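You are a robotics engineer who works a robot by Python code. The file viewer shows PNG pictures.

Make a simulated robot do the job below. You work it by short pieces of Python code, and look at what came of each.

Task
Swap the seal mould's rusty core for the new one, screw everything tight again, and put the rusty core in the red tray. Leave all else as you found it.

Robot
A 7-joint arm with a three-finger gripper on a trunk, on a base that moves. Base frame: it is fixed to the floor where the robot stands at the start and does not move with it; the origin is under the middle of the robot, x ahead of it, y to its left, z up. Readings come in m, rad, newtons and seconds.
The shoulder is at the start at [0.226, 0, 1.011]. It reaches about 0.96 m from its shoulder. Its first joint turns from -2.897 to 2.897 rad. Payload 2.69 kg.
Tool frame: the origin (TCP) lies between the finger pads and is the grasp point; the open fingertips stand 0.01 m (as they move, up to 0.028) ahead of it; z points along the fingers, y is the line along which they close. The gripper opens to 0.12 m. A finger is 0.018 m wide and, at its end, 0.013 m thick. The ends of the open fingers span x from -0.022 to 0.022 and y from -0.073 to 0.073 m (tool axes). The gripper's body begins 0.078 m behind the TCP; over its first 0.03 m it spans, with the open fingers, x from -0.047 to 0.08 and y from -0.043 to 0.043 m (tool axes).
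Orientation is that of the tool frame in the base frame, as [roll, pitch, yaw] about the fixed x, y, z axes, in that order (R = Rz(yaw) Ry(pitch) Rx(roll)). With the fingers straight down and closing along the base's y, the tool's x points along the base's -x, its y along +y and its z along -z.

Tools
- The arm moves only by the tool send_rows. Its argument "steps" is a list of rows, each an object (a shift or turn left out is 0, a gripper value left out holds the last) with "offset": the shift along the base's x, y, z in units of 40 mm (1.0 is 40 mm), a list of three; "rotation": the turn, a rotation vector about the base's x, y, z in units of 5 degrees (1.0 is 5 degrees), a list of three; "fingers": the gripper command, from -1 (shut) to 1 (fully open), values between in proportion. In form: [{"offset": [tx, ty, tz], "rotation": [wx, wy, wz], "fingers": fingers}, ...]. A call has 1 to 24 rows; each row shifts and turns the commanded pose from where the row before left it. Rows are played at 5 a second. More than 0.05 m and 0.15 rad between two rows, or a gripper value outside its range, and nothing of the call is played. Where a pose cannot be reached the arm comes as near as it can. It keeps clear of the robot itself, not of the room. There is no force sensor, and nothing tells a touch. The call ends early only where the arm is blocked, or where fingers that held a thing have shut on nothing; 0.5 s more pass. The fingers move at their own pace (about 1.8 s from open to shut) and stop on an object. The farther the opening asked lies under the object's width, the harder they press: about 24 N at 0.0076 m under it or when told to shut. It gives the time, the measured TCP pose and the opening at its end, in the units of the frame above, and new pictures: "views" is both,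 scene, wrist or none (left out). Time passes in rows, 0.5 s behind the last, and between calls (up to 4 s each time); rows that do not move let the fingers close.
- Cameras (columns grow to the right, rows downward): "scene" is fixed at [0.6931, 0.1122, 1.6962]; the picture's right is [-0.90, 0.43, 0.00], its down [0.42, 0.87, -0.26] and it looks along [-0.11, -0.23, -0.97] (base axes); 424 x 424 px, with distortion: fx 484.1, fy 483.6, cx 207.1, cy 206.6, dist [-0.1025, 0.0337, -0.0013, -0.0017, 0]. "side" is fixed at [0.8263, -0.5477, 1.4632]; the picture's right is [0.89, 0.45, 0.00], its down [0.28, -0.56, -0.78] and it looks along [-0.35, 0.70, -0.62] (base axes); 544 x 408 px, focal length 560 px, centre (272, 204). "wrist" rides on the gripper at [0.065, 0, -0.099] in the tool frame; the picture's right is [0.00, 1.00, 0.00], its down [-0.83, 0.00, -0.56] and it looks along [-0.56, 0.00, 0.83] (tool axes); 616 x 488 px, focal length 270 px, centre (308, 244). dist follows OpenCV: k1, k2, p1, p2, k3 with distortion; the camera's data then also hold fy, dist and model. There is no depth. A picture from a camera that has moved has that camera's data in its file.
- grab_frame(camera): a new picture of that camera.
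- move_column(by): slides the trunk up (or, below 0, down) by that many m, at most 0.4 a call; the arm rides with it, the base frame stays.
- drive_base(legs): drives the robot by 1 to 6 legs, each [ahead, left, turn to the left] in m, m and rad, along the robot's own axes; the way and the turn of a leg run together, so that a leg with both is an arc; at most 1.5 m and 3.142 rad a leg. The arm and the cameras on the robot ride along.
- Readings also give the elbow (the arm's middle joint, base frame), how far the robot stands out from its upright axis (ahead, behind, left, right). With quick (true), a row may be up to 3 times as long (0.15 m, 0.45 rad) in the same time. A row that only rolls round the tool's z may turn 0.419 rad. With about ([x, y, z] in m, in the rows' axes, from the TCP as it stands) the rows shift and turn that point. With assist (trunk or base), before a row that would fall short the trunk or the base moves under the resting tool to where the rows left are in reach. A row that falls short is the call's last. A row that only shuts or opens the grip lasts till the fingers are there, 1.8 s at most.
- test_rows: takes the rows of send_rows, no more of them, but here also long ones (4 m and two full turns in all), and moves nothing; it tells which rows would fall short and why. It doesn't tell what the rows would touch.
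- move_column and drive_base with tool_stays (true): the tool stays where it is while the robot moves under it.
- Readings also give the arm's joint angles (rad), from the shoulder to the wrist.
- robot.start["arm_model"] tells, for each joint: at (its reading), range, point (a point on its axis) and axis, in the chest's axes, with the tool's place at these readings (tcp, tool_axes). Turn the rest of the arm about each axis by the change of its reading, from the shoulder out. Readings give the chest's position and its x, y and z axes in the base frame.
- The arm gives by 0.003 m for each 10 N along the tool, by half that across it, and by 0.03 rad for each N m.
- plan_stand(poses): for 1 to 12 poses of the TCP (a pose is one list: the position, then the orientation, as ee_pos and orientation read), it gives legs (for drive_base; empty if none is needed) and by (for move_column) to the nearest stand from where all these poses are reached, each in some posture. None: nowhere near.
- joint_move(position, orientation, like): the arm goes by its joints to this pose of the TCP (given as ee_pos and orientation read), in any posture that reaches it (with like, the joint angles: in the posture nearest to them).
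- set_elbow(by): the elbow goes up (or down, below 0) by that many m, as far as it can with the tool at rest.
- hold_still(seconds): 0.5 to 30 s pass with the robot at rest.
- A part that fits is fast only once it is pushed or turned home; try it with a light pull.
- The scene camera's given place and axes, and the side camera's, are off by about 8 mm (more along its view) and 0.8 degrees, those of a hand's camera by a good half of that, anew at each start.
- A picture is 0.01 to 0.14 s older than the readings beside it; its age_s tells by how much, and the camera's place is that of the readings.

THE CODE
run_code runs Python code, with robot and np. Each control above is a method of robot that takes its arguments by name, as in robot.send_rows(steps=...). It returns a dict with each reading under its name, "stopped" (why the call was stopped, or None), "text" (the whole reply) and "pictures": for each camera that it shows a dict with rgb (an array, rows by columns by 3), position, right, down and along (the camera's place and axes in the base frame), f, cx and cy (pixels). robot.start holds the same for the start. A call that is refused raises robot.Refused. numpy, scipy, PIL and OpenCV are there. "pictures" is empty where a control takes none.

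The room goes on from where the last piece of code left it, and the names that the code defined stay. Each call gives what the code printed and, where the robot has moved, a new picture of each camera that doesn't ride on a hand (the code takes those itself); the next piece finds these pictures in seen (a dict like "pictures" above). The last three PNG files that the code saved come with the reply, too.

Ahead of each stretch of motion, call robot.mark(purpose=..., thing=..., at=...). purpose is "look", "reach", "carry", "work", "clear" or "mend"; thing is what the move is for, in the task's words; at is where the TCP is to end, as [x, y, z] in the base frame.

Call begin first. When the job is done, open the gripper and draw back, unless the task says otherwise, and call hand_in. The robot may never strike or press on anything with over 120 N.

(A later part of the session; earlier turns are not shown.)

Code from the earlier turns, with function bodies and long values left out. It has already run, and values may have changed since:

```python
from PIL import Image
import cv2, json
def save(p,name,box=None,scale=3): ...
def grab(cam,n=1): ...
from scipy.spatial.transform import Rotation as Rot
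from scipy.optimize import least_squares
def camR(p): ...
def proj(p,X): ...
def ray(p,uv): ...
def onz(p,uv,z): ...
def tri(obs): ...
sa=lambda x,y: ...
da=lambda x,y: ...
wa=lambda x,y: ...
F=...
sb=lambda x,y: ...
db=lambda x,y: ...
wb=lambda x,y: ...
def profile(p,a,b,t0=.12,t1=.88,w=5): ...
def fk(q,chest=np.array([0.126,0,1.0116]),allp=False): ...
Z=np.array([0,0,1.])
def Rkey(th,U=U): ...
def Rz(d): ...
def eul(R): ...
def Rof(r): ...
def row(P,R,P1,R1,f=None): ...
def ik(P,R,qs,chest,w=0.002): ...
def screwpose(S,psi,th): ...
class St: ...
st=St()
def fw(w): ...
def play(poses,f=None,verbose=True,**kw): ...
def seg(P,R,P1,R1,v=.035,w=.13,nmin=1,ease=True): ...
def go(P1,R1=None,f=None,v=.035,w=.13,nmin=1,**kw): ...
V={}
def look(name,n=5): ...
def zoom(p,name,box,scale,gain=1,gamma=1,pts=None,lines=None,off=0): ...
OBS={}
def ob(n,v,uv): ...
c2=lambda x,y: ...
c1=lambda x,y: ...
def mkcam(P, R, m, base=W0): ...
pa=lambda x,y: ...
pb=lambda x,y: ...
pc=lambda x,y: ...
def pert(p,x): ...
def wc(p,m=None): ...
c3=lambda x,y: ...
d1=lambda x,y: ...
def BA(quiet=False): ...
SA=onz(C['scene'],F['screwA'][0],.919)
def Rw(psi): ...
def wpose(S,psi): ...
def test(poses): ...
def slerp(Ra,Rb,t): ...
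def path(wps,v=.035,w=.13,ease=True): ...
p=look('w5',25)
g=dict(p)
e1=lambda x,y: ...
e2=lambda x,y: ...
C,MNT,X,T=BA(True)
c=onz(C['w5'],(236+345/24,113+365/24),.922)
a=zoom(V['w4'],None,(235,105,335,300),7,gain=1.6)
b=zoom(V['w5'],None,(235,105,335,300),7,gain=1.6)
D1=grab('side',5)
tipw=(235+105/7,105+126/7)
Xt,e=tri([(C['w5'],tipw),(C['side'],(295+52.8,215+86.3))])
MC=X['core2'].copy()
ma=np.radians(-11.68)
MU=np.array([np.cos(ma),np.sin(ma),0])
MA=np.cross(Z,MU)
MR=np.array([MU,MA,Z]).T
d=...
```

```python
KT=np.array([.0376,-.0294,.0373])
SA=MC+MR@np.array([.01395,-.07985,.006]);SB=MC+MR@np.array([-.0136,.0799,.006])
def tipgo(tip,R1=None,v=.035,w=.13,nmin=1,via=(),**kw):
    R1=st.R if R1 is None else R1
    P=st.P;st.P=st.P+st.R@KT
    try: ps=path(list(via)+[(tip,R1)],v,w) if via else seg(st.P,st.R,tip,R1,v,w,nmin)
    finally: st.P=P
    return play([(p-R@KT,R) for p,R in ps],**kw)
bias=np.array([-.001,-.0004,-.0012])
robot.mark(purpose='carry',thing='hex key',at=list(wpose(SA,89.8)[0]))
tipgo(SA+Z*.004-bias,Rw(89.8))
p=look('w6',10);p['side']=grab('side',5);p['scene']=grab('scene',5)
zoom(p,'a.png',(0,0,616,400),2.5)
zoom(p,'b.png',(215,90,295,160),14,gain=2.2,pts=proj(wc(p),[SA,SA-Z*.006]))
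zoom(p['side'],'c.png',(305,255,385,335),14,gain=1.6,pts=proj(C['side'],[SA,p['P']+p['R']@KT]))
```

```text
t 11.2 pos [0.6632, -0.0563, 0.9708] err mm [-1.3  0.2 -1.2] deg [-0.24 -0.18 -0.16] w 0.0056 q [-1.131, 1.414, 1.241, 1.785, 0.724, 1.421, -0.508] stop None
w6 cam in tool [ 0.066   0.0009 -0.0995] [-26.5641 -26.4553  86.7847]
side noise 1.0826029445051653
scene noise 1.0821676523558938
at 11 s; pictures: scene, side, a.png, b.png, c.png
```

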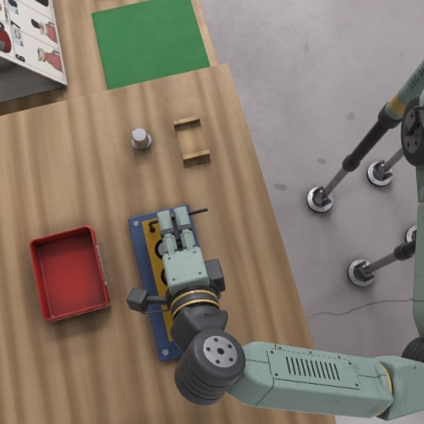

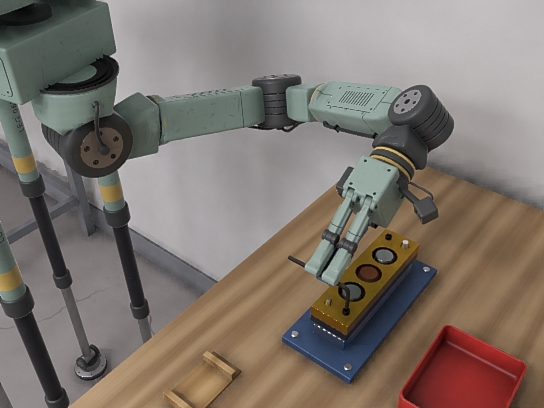

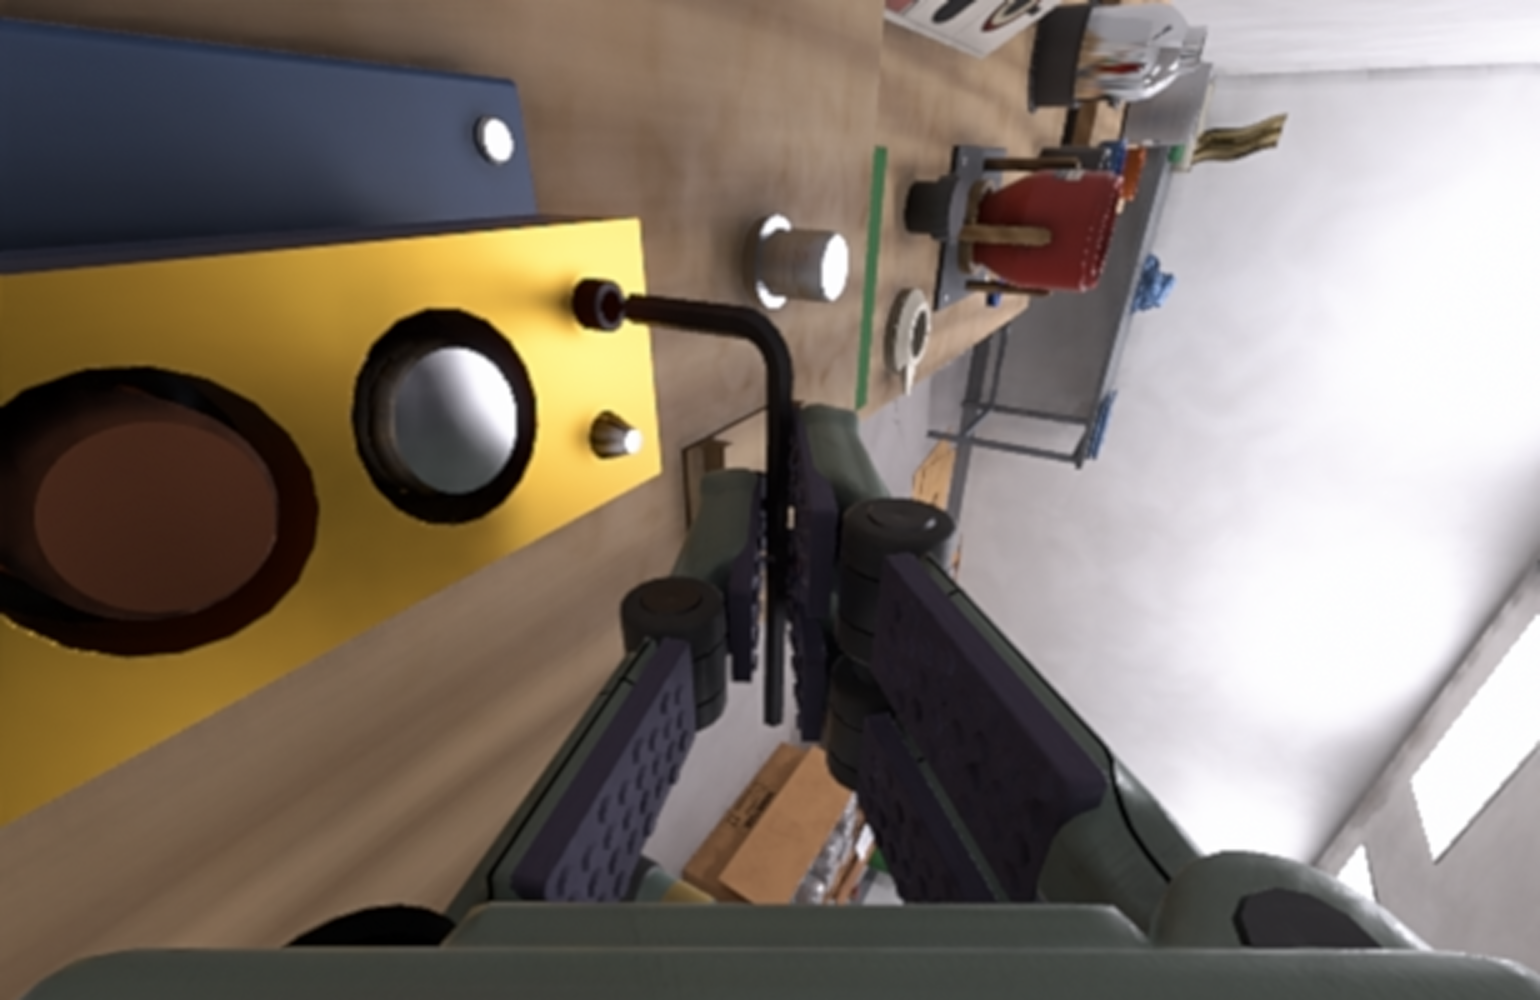

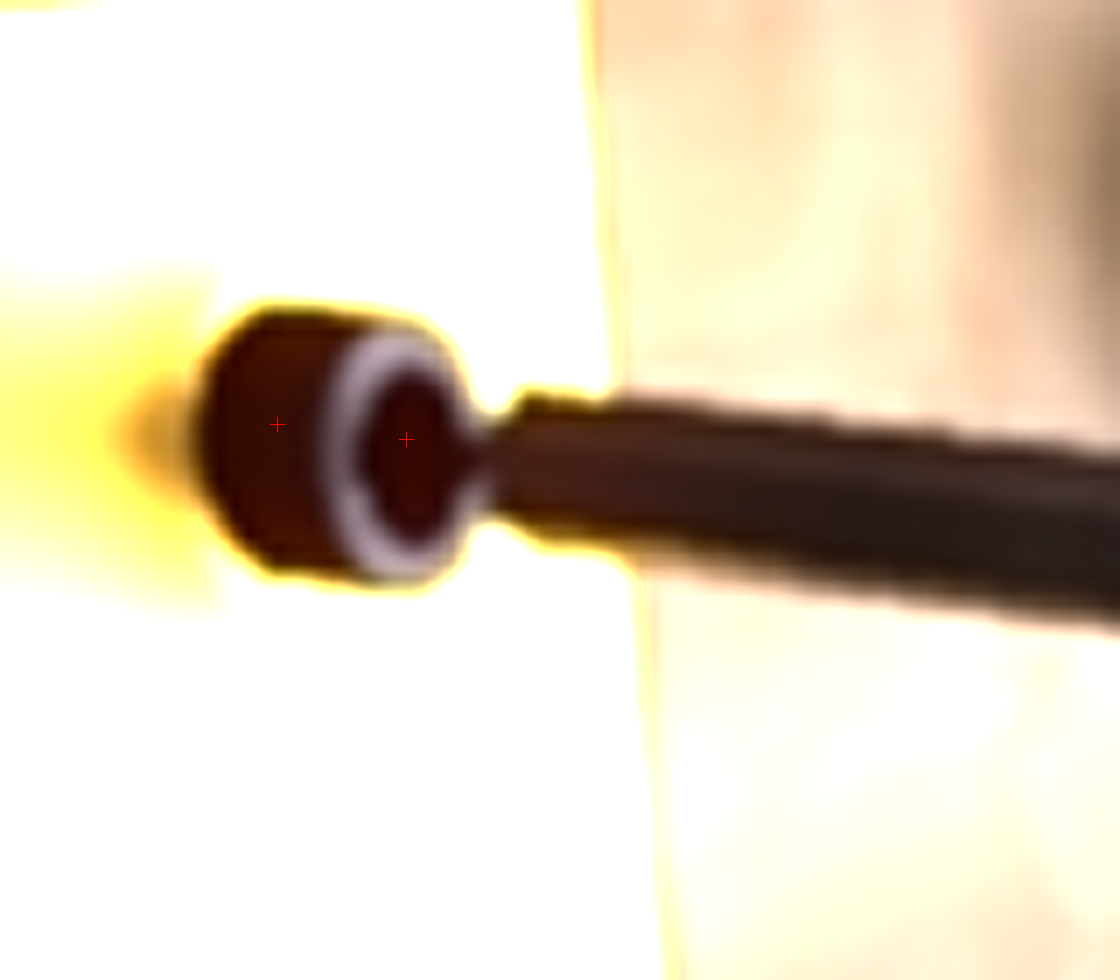

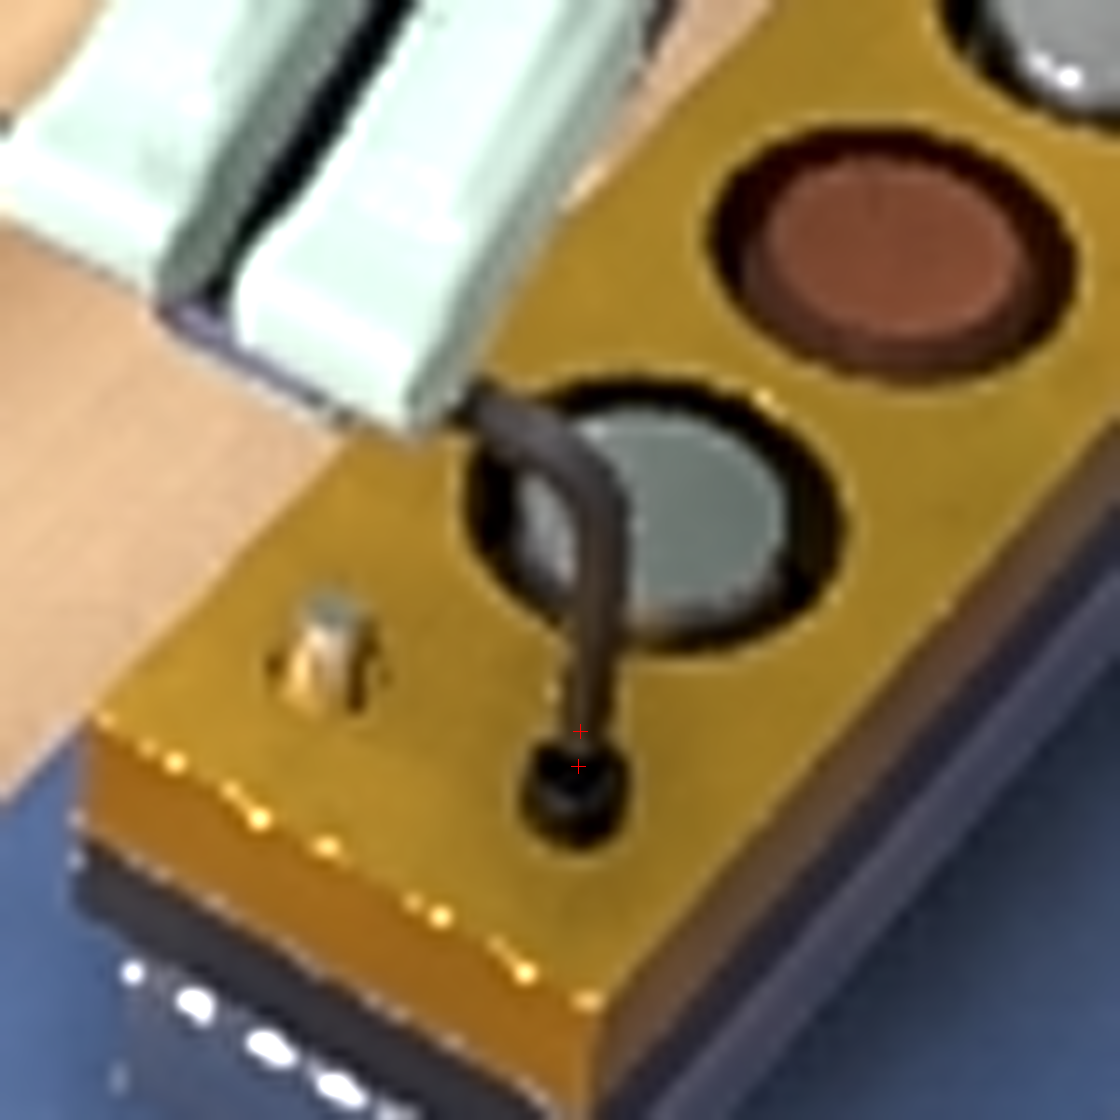

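```python
from scipy.ndimage import map_coordinates
def circ(c,r,z=0,n=48):
    t=np.linspace(0,2*np.pi,n,endpoint=False);return np.c_[c[0]+r*np.cos(t),c[1]+r*np.sin(t),np.full(n,z)],np.c_[-np.cos(t),-np.sin(t),np.zeros(n)]
def lin(a,b,nrm,n=40):
    t=np.linspace(.03,.97,n)[:,None];return np.array(a)*(1-t)+np.array(b)*t,np.tile(nrm,(n,1))
def ymodel(hw=.0278,hl=.098,r=.018,pitch=.044):
    L=[circ((0,k*pitch),r) for k in(-1,0,1)]+[lin((hw,-hl,0),(hw,hl,0),(1,0,0)),lin((-hw,-hl,0),(-hw,hl,0),(-1,0,0)),lin((-hw,-hl,0),(hw,-hl,0),(0,-1,0),24),lin((-hw,hl,0),(hw,hl,0),(0,1,0),24)]
    return np.vstack([l[0] for l in L]),np.vstack([l[1] for l in L])
def samp(img,uv): return np.stack([map_coordinates(img[:,:,k],[uv[...,1]-.5,uv[...,0]-.5],order=1,mode='nearest') for k in range(3)],-1)
def isyel(c): return (c[...,0]>70)&(c[...,2]<.47*c[...,0])&(c[...,1]>.66*c[...,0])&(c[...,1]<.95*c[...,0])
def edges(img,cam,Pw,Nw,rng=5,test=None):
    cc=(Pw-cam['position'])@camR(cam);ok=cc[:,2]>.03
    Tw=np.cross(Z,Nw);uv=proj(cam,Pw);t=proj(cam,Pw+Tw*1e-4)-uv;t/=np.linalg.norm(t,axis=1)[:,None]+1e-12
    n=np.c_[-t[:,1],t[:,0]];n*=np.sign(((proj(cam,Pw+Nw*1e-4)-uv)*n).sum(1))[:,None]
    H,W=img.shape[:2];ok&=(uv[:,0]>6)&(uv[:,0]<W-6)&(uv[:,1]>6)&(uv[:,1]<H-6)
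    s=np.arange(-rng,rng+.01,.25);c=samp(img,uv[:,None]+n[:,None]*s[None,:,None])
    g=np.linalg.norm(c[:,6:]-c[:,:-6],axis=2);sm=s[3:-3];i=g.argmax(1);gm=g.max(1)
    wt=np.clip(g-.5*gm[:,None],0,None)*(abs(sm[None]-sm[i][:,None])<1.6);off=(wt*sm).sum(1)/(wt.sum(1)+1e-9)
    e=uv+n*off[:,None];ci=samp(img,e-2.2*n);co=samp(img,e+2.2*n)
    ok&=(gm>14)&(i>0)&(i<len(sm)-1)&(test(ci,co) if test else isyel(ci)&~isyel(co))
    return ok,e,n
def fitpose(p,show=None,free=False):
    """tool pose from the yellow plate's edges while the plate sits on the mould"""
    x=np.zeros(9)
    def cam(x): return mkcam(p['P']+x[:3],Rot.from_rotvec(x[3:6]).as_matrix()@p['R'],MNT)
    def mod(x): Pm,Nm=ymodel(*(YD+x[6:9]));return MC+Pm@MR.T,Nm@MR.T
    sig=np.array([.0007]*3+[.002]*3+[.002 if free else .00005]*3)
    for rng in(6,3,3):
        ok,e,n=edges(p['flt'],cam(x),*mod(x),rng)
        f=lambda x:np.r_[((proj(cam(x),mod(x)[0][ok])-e[ok])*n[ok]).sum(1)/.7,x/sig]
        s=least_squares(f,x,x_scale=1e-3,loss='soft_l1',f_scale=.7);x=s.x
    print('fit n',ok.sum(),'rms px',round(np.median(abs(s.fun[:-9]))*.7*1.48,2),'dP mm',(x[:3]*1000).round(2),'dR deg',np.degrees(x[3:6]).round(2),'dims',(x[6:]*1000).round(2))
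    p['Pf']=p['P']+x[:3];p['Rf']=Rot.from_rotvec(x[3:6]).as_matrix()@p['R'];p['cam']=cam(x)
    if show: zoom(p,show,(0,0,616,400),2.5,pts=e[ok])
    return p['Pf'],p['Rf']
YD=np.array([.0278,.098,.018])
for v in('w5','w6'):
    Pf,Rf=fitpose(V[v],'a.png',True);print('tip-SA',(Pf+Rf@KT-SA)@MR*1000)
print((onz(V['w6']['cam'],(215+409/14,90+459/14),SA[2])-SA)@MR*1000,(onz(V['w5']['cam'],(236+345/24,113+365/24),SA[2])-SA)@MR*1000)
print(proj(mkcam(np.zeros(3),np.eye(3),MNT),KT),215+528/14,90+467/14)
zoom(V['w6']['scene'],'b.png',(135,195,215,250),14,gain=1.6,pts=proj(C['scene'],[SA,Pf+Rf@KT,Pf+Rf@np.array([.0376,0,.0203]),Pf+Rf@np.array([-.0544,0,.0203])]))
```

```text
fit n 202 rms px 0.14 dP mm [ 0.5  -0.21  0.04] dR deg [ 0.01 -0.    0.01] dims [ 0.32  0.09 -0.02]
tip-SA [ 1.2249 -0.1148 16.6929]
fit n 117 rms px 0.19 dP mm [0.69 0.17 0.18] dR deg [-0.    0.    0.08] dims [0.21 0.   0.16]
tip-SA [0.338  0.6588 4.39  ]
[-0.0018  0.1622  0.    ] [0.0508 0.1054 0.    ]
[[250.4482 123.0192]] 252.71428571428572 123.35714285714286
at 11 s; pictures: a.png, b.png
```

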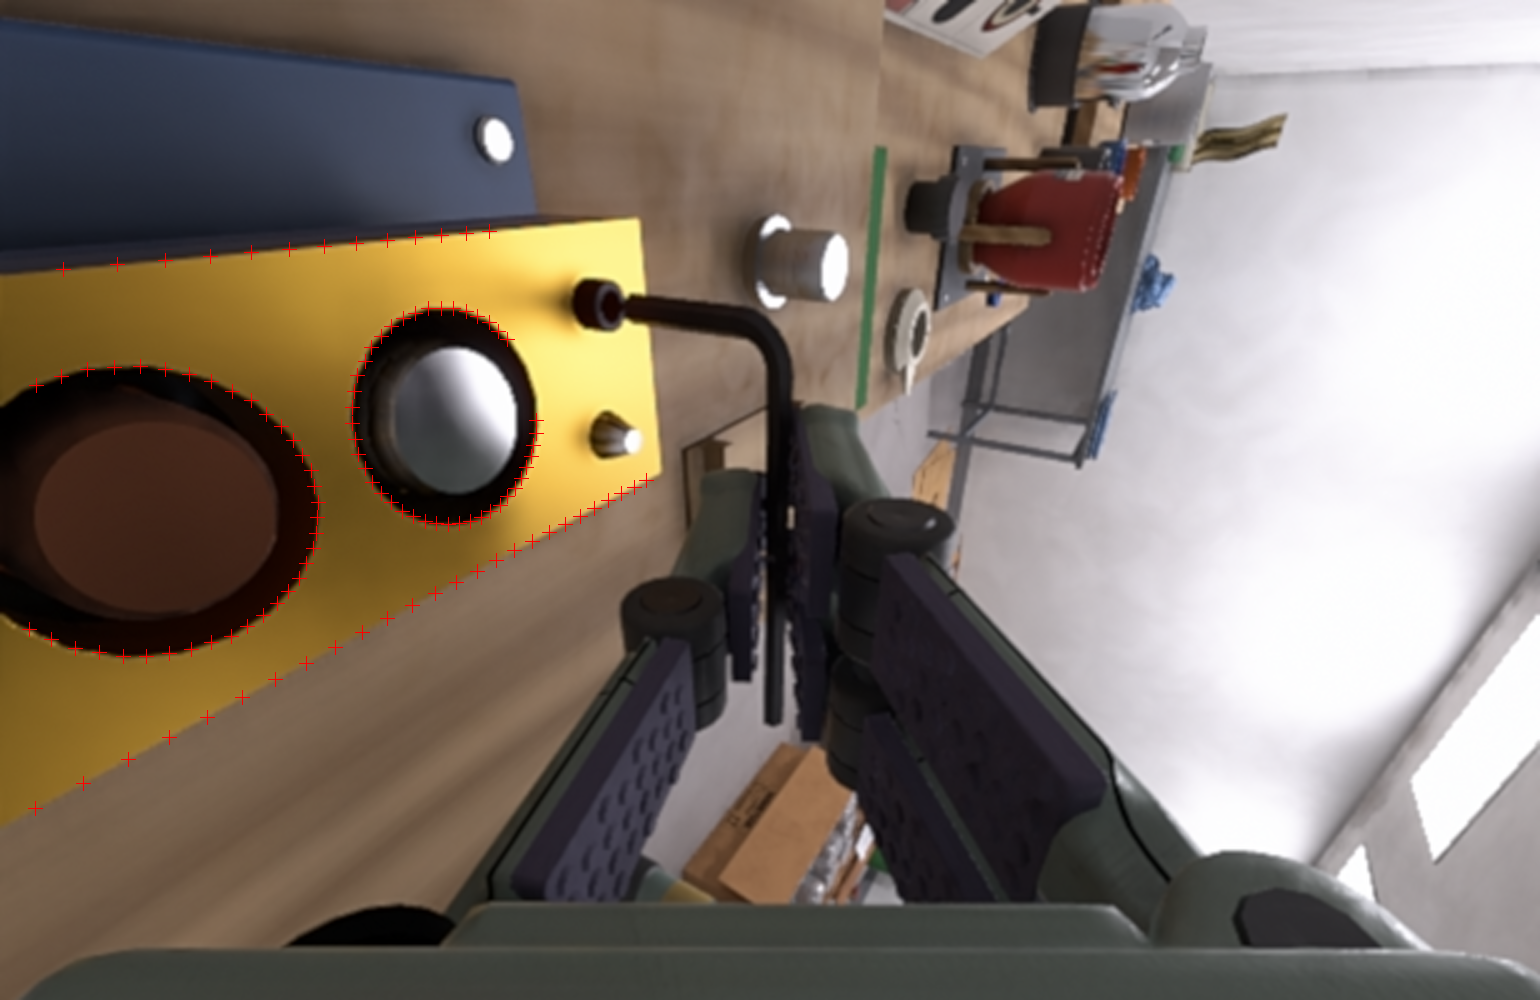

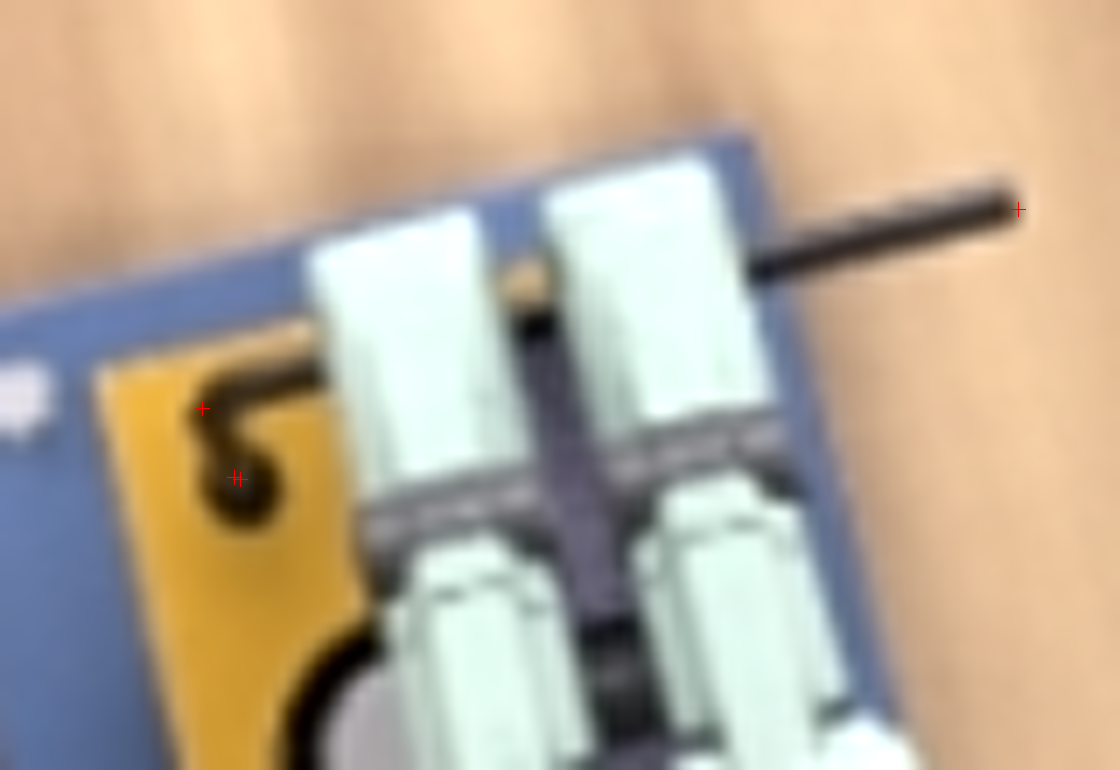

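```python
YD=np.array([.02805,.09805,.01805])
def isyel(c): return (c[...,0]>70)&(c[...,2]<np.where(c[...,0]>215,.62,.47)*c[...,0])&(c[...,1]>.66*c[...,0])&(c[...,1]<.97*c[...,0])
robot.mark(purpose='work',thing='first screw',at=list(wpose(SA-Z*.0035,89.8)[0]))
def tipc(): return st.P+st.R@KT
t0=tipc()-MU*.0003-MA*.0003
tipgo(t0-Z*.008,via=[(t0-Z*.002,st.R)],v=.003)
def chk(name,S,side=True):
    p=look(name,6);Pf,Rf=fitpose(p)
    print('tip-S (u,a,z) mm',(Pf+Rf@KT-S)@MR*1000,'cmd',(tipc()-S)@MR*1000,'rot err deg',np.degrees(Rot.from_matrix(Rf@st.R.T).as_rotvec()).round(2))
    k=mkcam(np.zeros(3),np.eye(3),MNT)
    a=zoom(p,None,(215,95,335,300),6,gain=2,pts=proj(k,[KT,[.0376,0,.0203],[-.0544,0,.0203]]))
    b=zoom(p,None,(225,95,295,155),14,gain=2.2,pts=proj(p['cam'],[S,S-Z*.006]))
    b=np.vstack([b,np.zeros((a.shape[0]-b.shape[0],b.shape[1],3),np.uint8)])
    Image.fromarray(np.hstack([a,b])).save('a.png')
    return p
p=chk('w7',SA)
```

```text
t 12.2 pos [0.6643, -0.0574, 0.9633] err mm [ 0.1 -0.6 -0.7] deg [ 0.11  0.09 -0.16] w 0.0056 q [-1.134, 1.405, 1.255, 1.789, 0.733, 1.417, -0.504] stop None
w7 cam in tool [ 0.0646 -0.0015 -0.0998] [-26.54   -26.253   86.9531]
fit n 149 rms px 0.2 dP mm [-0.26  0.83 -0.52] dR deg [-0.02  0.02  0.09] dims [-0.02  0.01  0.11]
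tip-S (u,a,z) mm [ 0.2964  0.4732 -4.1266] cmd [ 0.5983  0.2942 -2.8   ] rot err deg [ 0.09  0.12 -0.07]
at 12 s; pictures: scene, side, a.png
```

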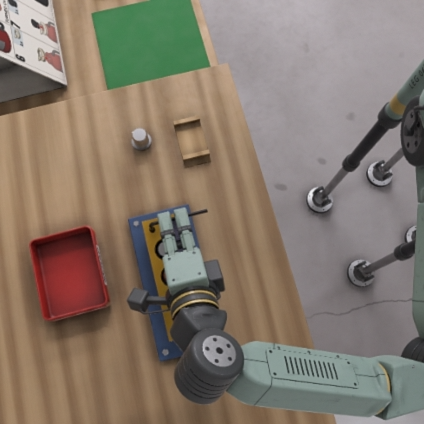

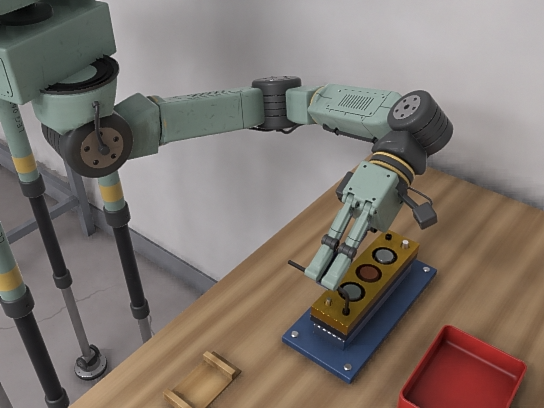

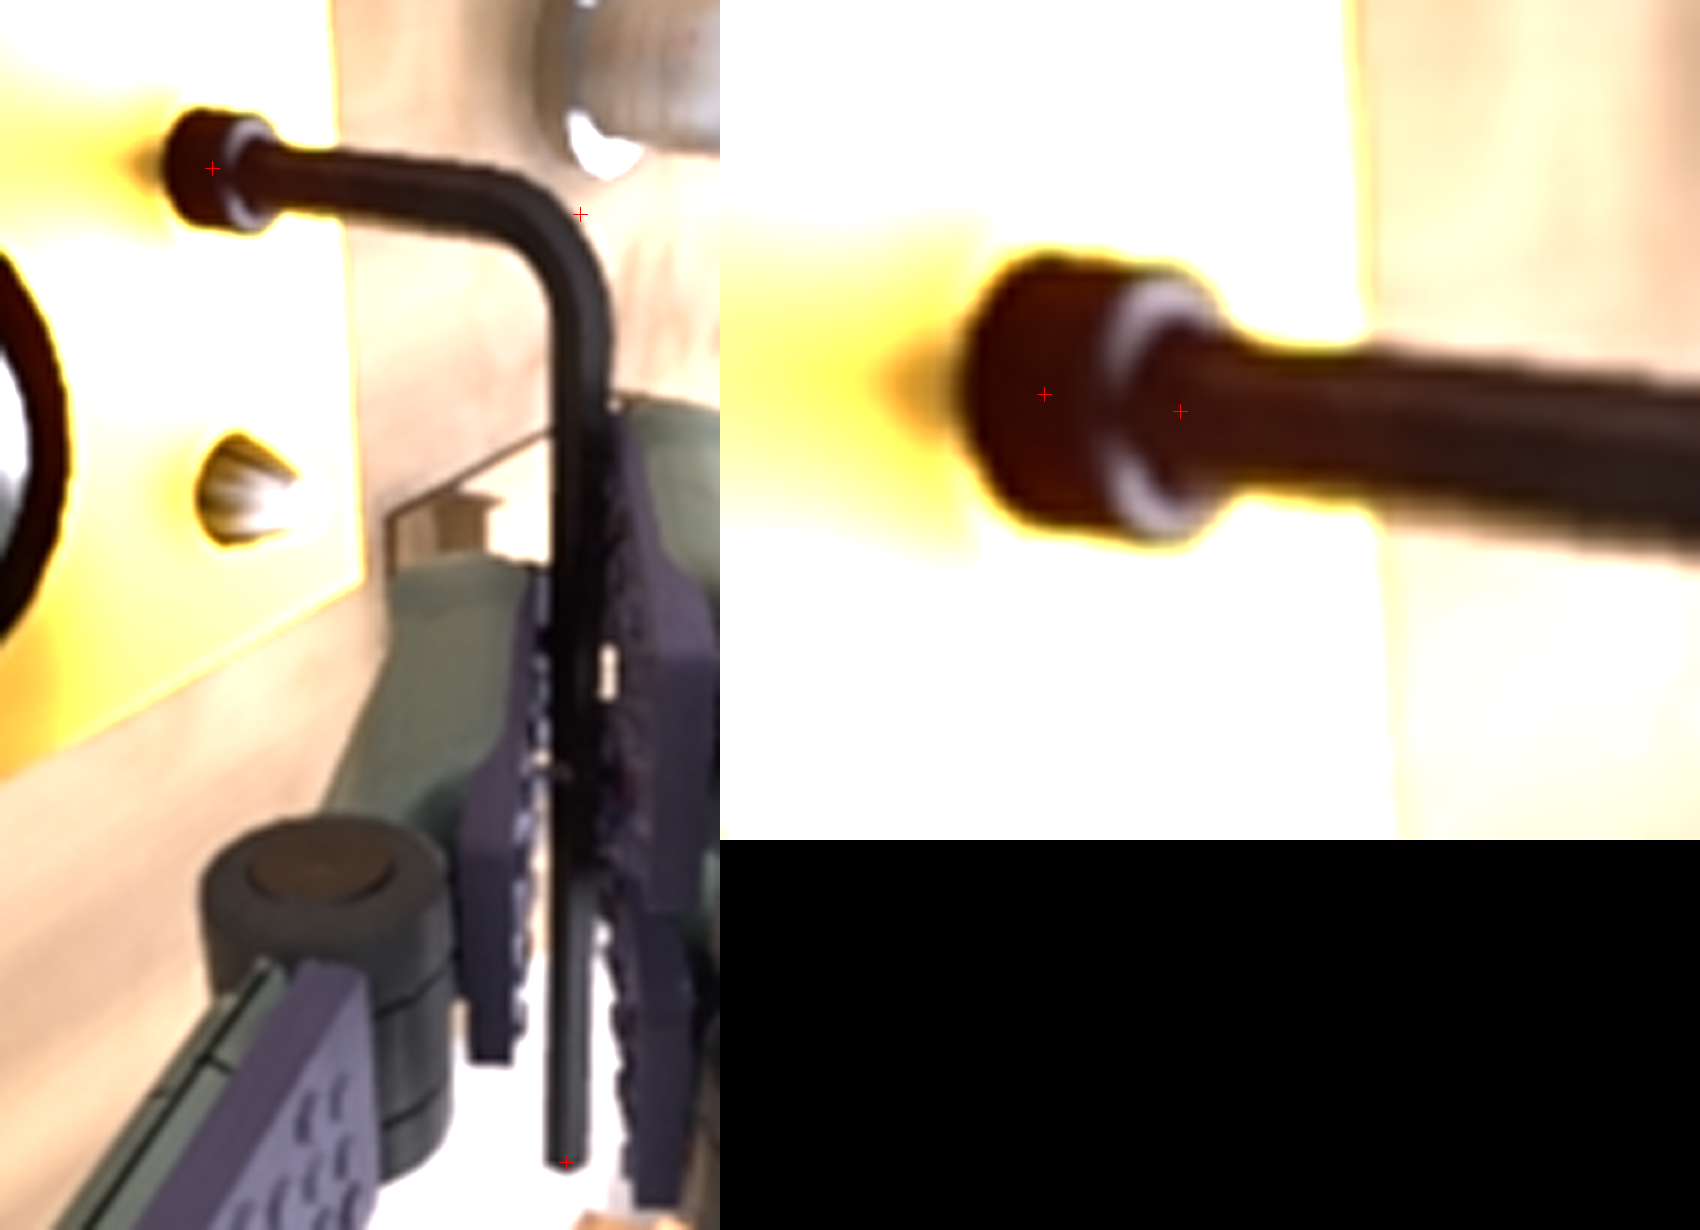

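```python
def turn(deg,step=5,dz=0,dz0=0,**kw):
    n=int(np.ceil(abs(deg)/step));t0=tipc();R0_=st.R;ps=[]
    for i in range(1,n+1):
        R=Rz(deg*i/n)@R0_;ps.append((t0+Z*(dz*i/n+dz0)-R@KT,R))
    return play(ps,**kw)
def psi(): return np.degrees(Rot.from_matrix(st.R@Rw(90).T).as_rotvec()[2])+90
robot.mark(purpose='work',thing='first screw',at=list(wpose(SA-Z*.0045,158)[0]))
turn(25,dz0=-.0006)
p=chk('w8',SA)
```

```text
t 13.6 pos [0.6564, -0.073, 0.9631] err mm [-0.4  0.2 -0.3] deg [-0.18 -0.34 -0.07] w 0.0056 q [-1.349, 1.456, 1.312, 2.135, 0.935, 0.965, -0.895] stop None
w8 cam in tool [ 0.0651  0.0002 -0.0991] [-26.4468 -26.4126  86.9024]
fit n 120 rms px 0.29 dP mm [-0.34  0.18 -0.47] dR deg [0.07 0.02 0.11] dims [-0.02  0.02  0.13]
tip-S (u,a,z) mm [ 0.0761  0.4798 -3.933 ] cmd [ 0.5983  0.2942 -3.4   ] rot err deg [-0.11 -0.32  0.05]
at 14 s; pictures: scene, side, a.png
```

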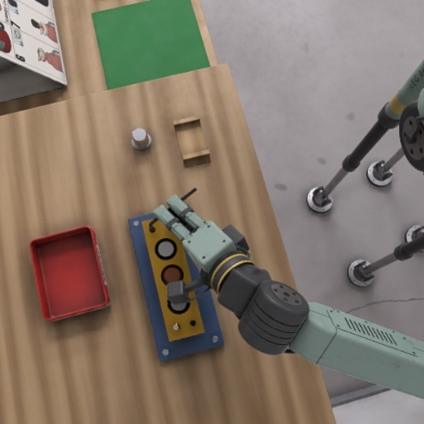

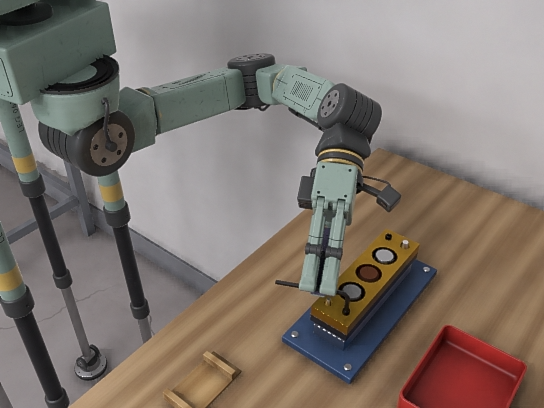

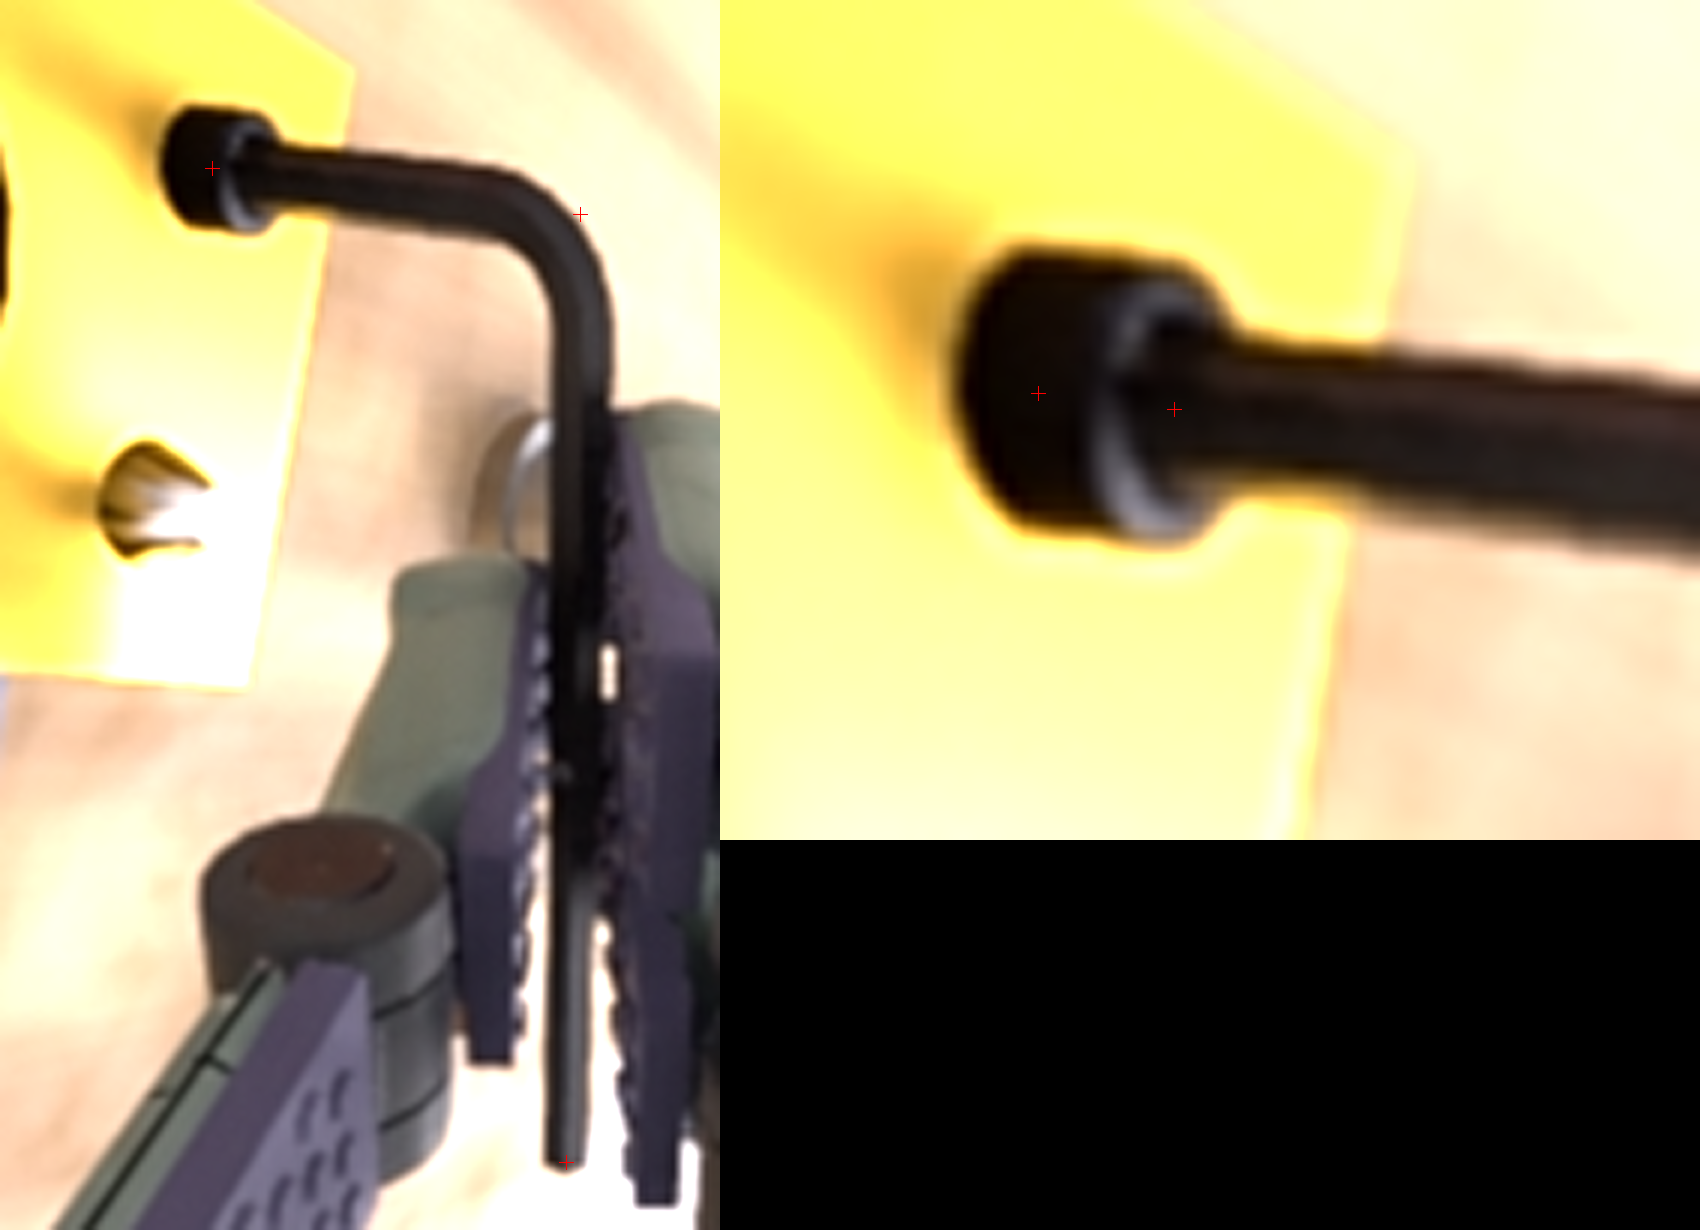

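```python
def tposes(deg,step=5):
    n=int(np.ceil(abs(deg)/step));t0=tipc();return [(t0-Rz(deg*i/n)@st.R@KT,Rz(deg*i/n)@st.R) for i in range(1,n+1)]
print(test(tposes(55)))
turn(40)
p=chk('w9',SA)
def rect(p,S,half=.008,n=480,gain=3,gamma=.8,cam=None):
    g=np.linspace(-half,half,n);uu,aa=np.meshgrid(g,-g)
    Pw=S+uu.reshape(-1,1)*MU+aa.reshape(-1,1)*MA;uv=proj(cam or p['cam'],Pw).reshape(n,n,2).astype(np.float32)-.5
    a=cv2.remap(p['flt'].astype(np.float32),uv[...,0],uv[...,1],cv2.INTER_CUBIC)
    return (np.clip(a*gain/255,0,1)**gamma*255).astype(np.uint8)
Image.fromarray(np.vstack([np.hstack([rect(V[v],SA) for v in r]) for r in(('w5','w6','w7'),('w8','w9','w9'))])).save('b.png')
```

```text
would fall short: row 10 (row 10: joint 4 at its end (1 is at the shoulder); short by 0.003 m and 0.087 rad; the last pose is in reach with the trunk moved by -0.05 m; with assist the robot looks for a place from which the rows are in reach)
t 15.5 pos [0.6607, -0.1016, 0.9636] err mm [-0.1 -0.3  0.2] deg [ 0.26 -0.22  0.21] w 0.0056 q [-1.386, 1.803, 1.374, 2.543, 2.072, 0.672, -2.524] stop None
w9 cam in tool [ 0.0648 -0.0012 -0.0992] [-26.3934 -26.3258  86.8241]
fit n 71 rms px 0.18 dP mm [-1.64  0.59 -0.76] dR deg [-0.04  0.06  0.07] dims [ 0.   -0.01  0.04]
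tip-S (u,a,z) mm [-1.2477  0.5339 -3.7819] cmd [ 0.5983  0.2942 -3.4   ] rot err deg [ 0.23 -0.16  0.29]
at 16 s; pictures: scene, side, a.png, b.png
```

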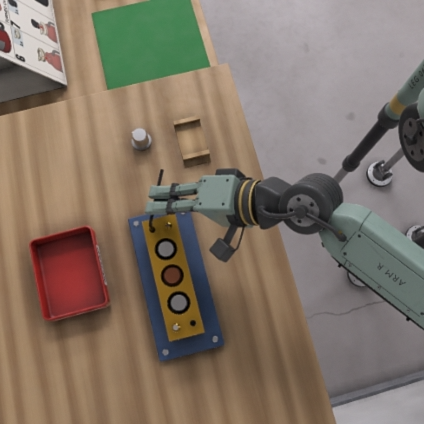

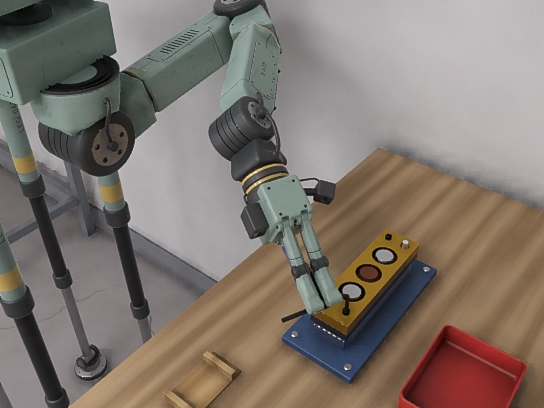

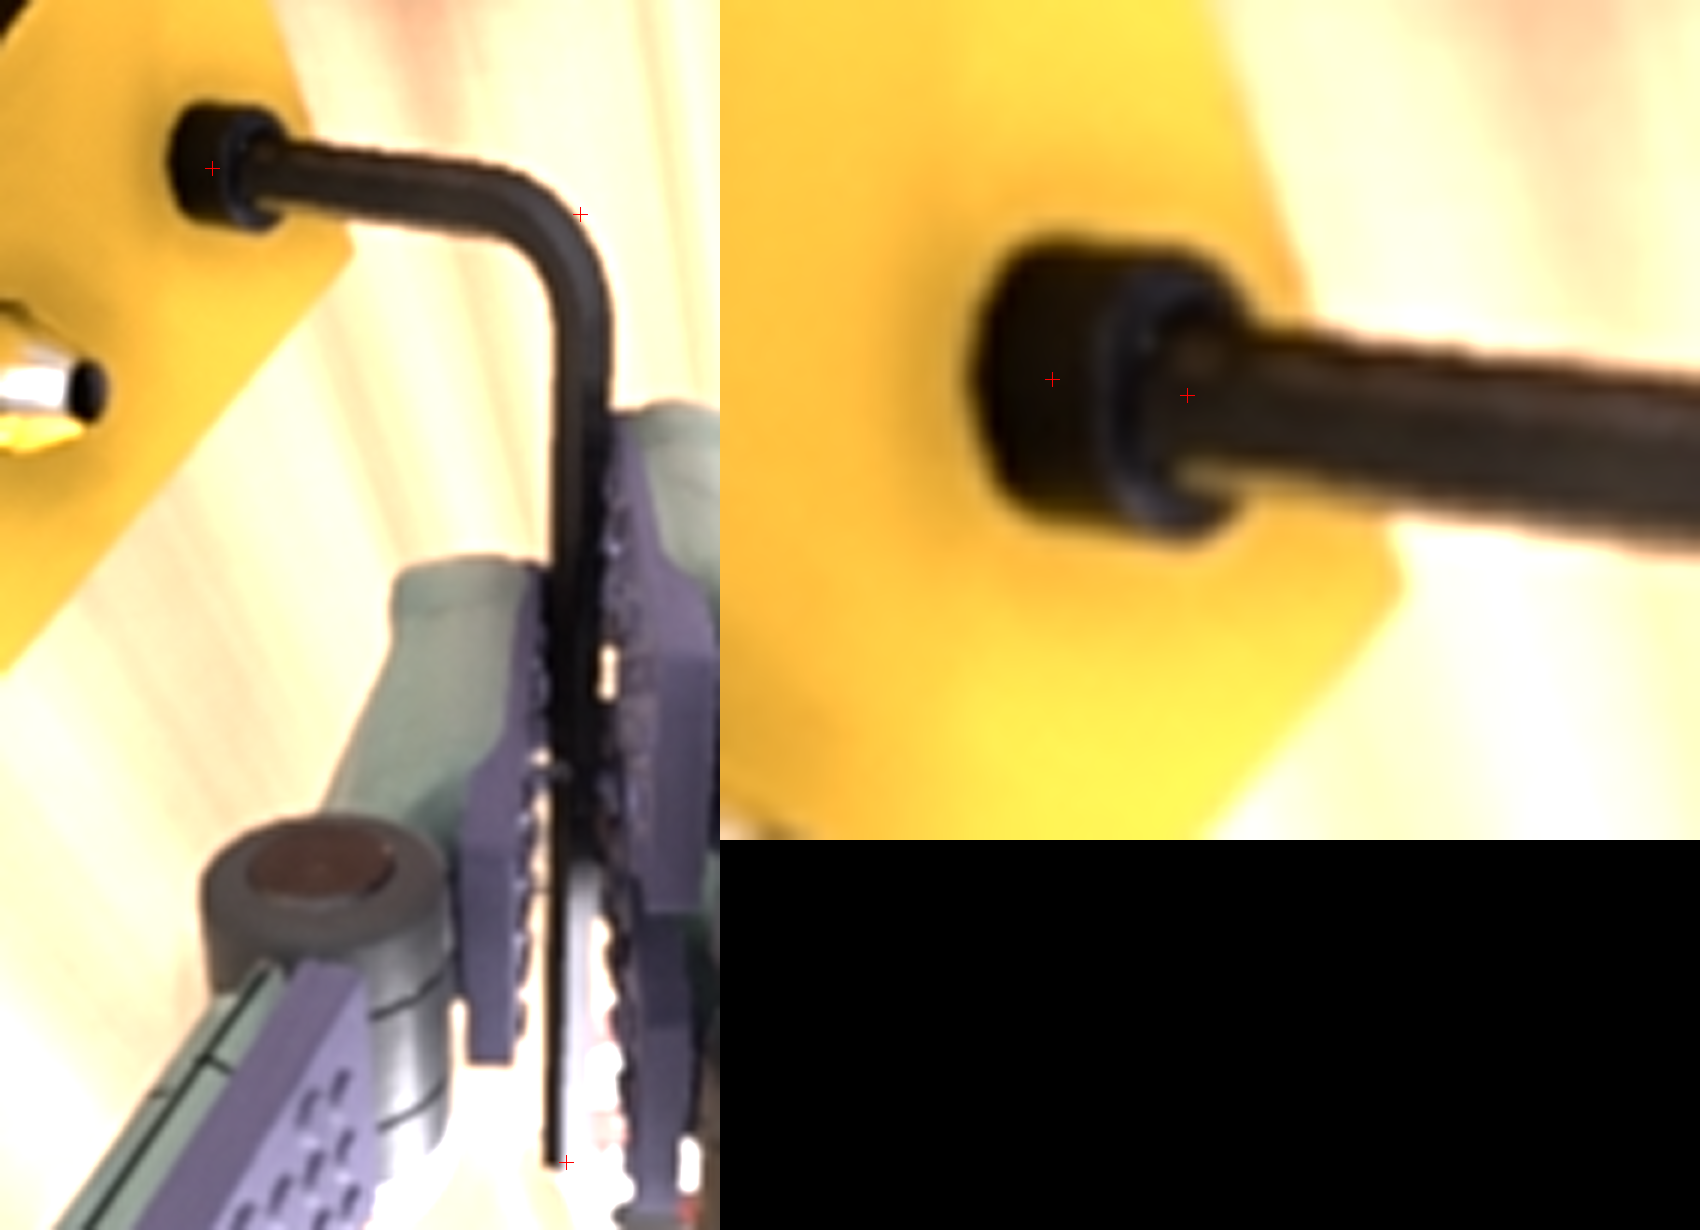

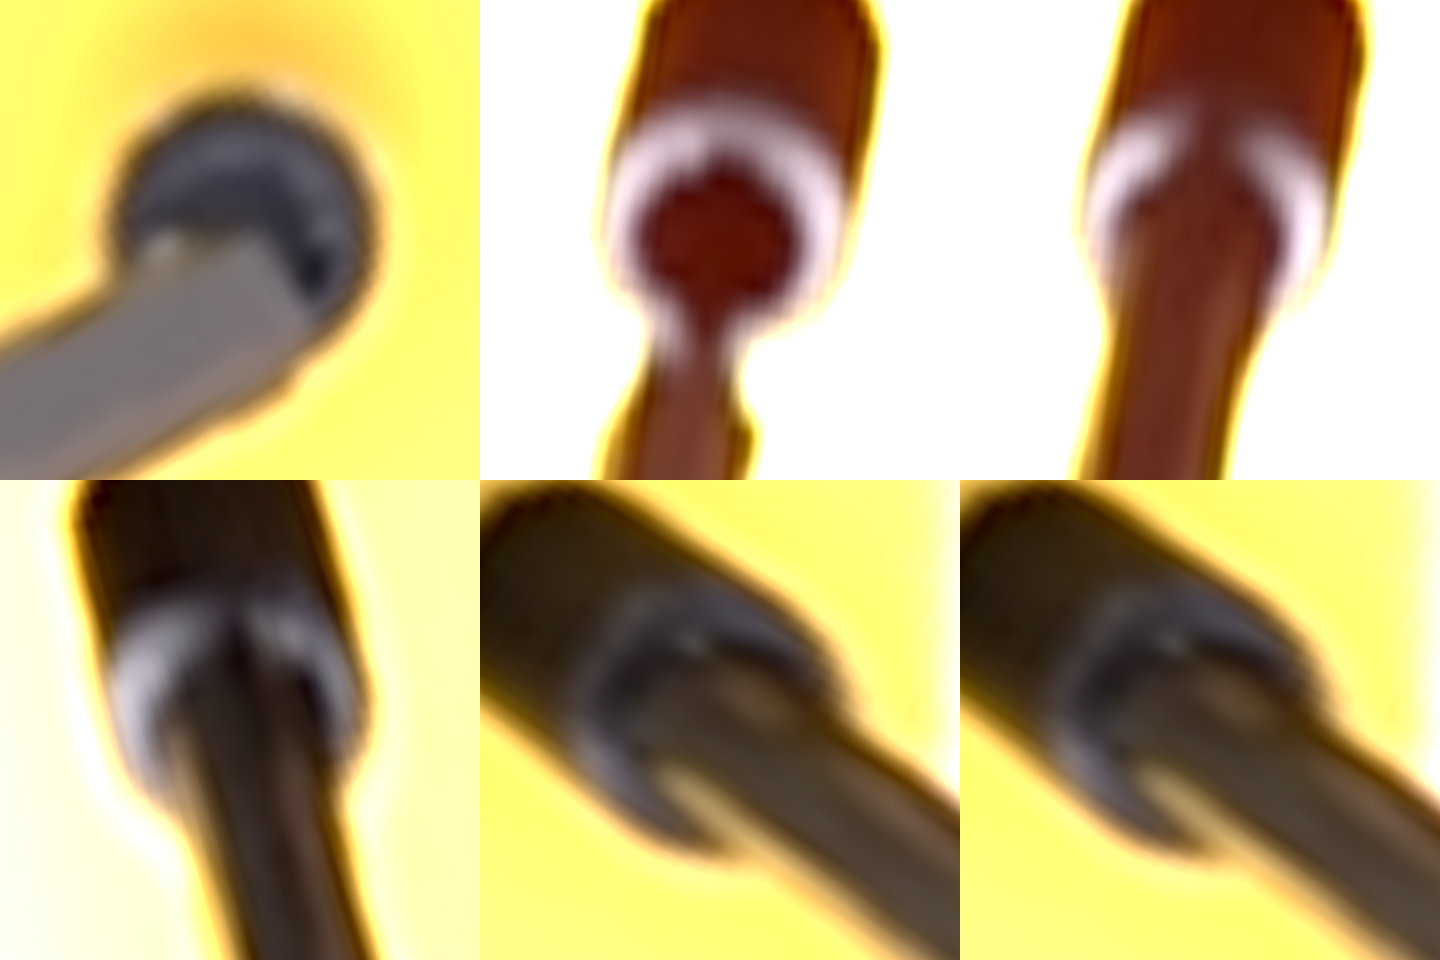

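```python
robot.mark(purpose='work',thing='first screw',at=list(st.P+Z*.014))
tipgo(tipc()+Z*.014,v=.005)
p=look('w10',25);Pf,Rf=fitpose(p,'c.png');print((Pf+Rf@KT-SA)@MR*1000)
def mono(p,ch=2):
    g=dict(p);g['flt']=np.repeat(p['flt'][:,:,ch:ch+1],3,2);return g
u,v=proj(p['cam'],SA)[0].astype(int)
zoom(p,'a.png',(u-25,v-20,u+35,v+20),20,gain=4)
Image.fromarray(np.hstack([rect(mono(V['w5']),SA,gain=7,gamma=1),rect(mono(V['w6']),SA,gain=3,gamma=1),rect(mono(V['w10']),SA,gain=6,gamma=1)])).save('b.png')
```

```text
t 16.8 pos [0.6611, -0.1029, 0.9777] err mm [ 0.3 -1.6  0.3] deg [0.17 0.13 0.04] w 0.0056 q [-1.391, 1.824, 1.333, 2.529, 2.002, 0.665, -2.496] stop None
w10 cam in tool [ 0.0647 -0.0023 -0.0999] [-26.4434 -26.1735  86.9721]
fit n 72 rms px 0.16 dP mm [-1.67  0.84 -1.32] dR deg [-0.04  0.01  0.06] dims [-0.01 -0.    0.05]
[-0.8014 -0.6386  9.5295]
at 17 s; pictures: scene, side, c.png, a.png, b.png
```

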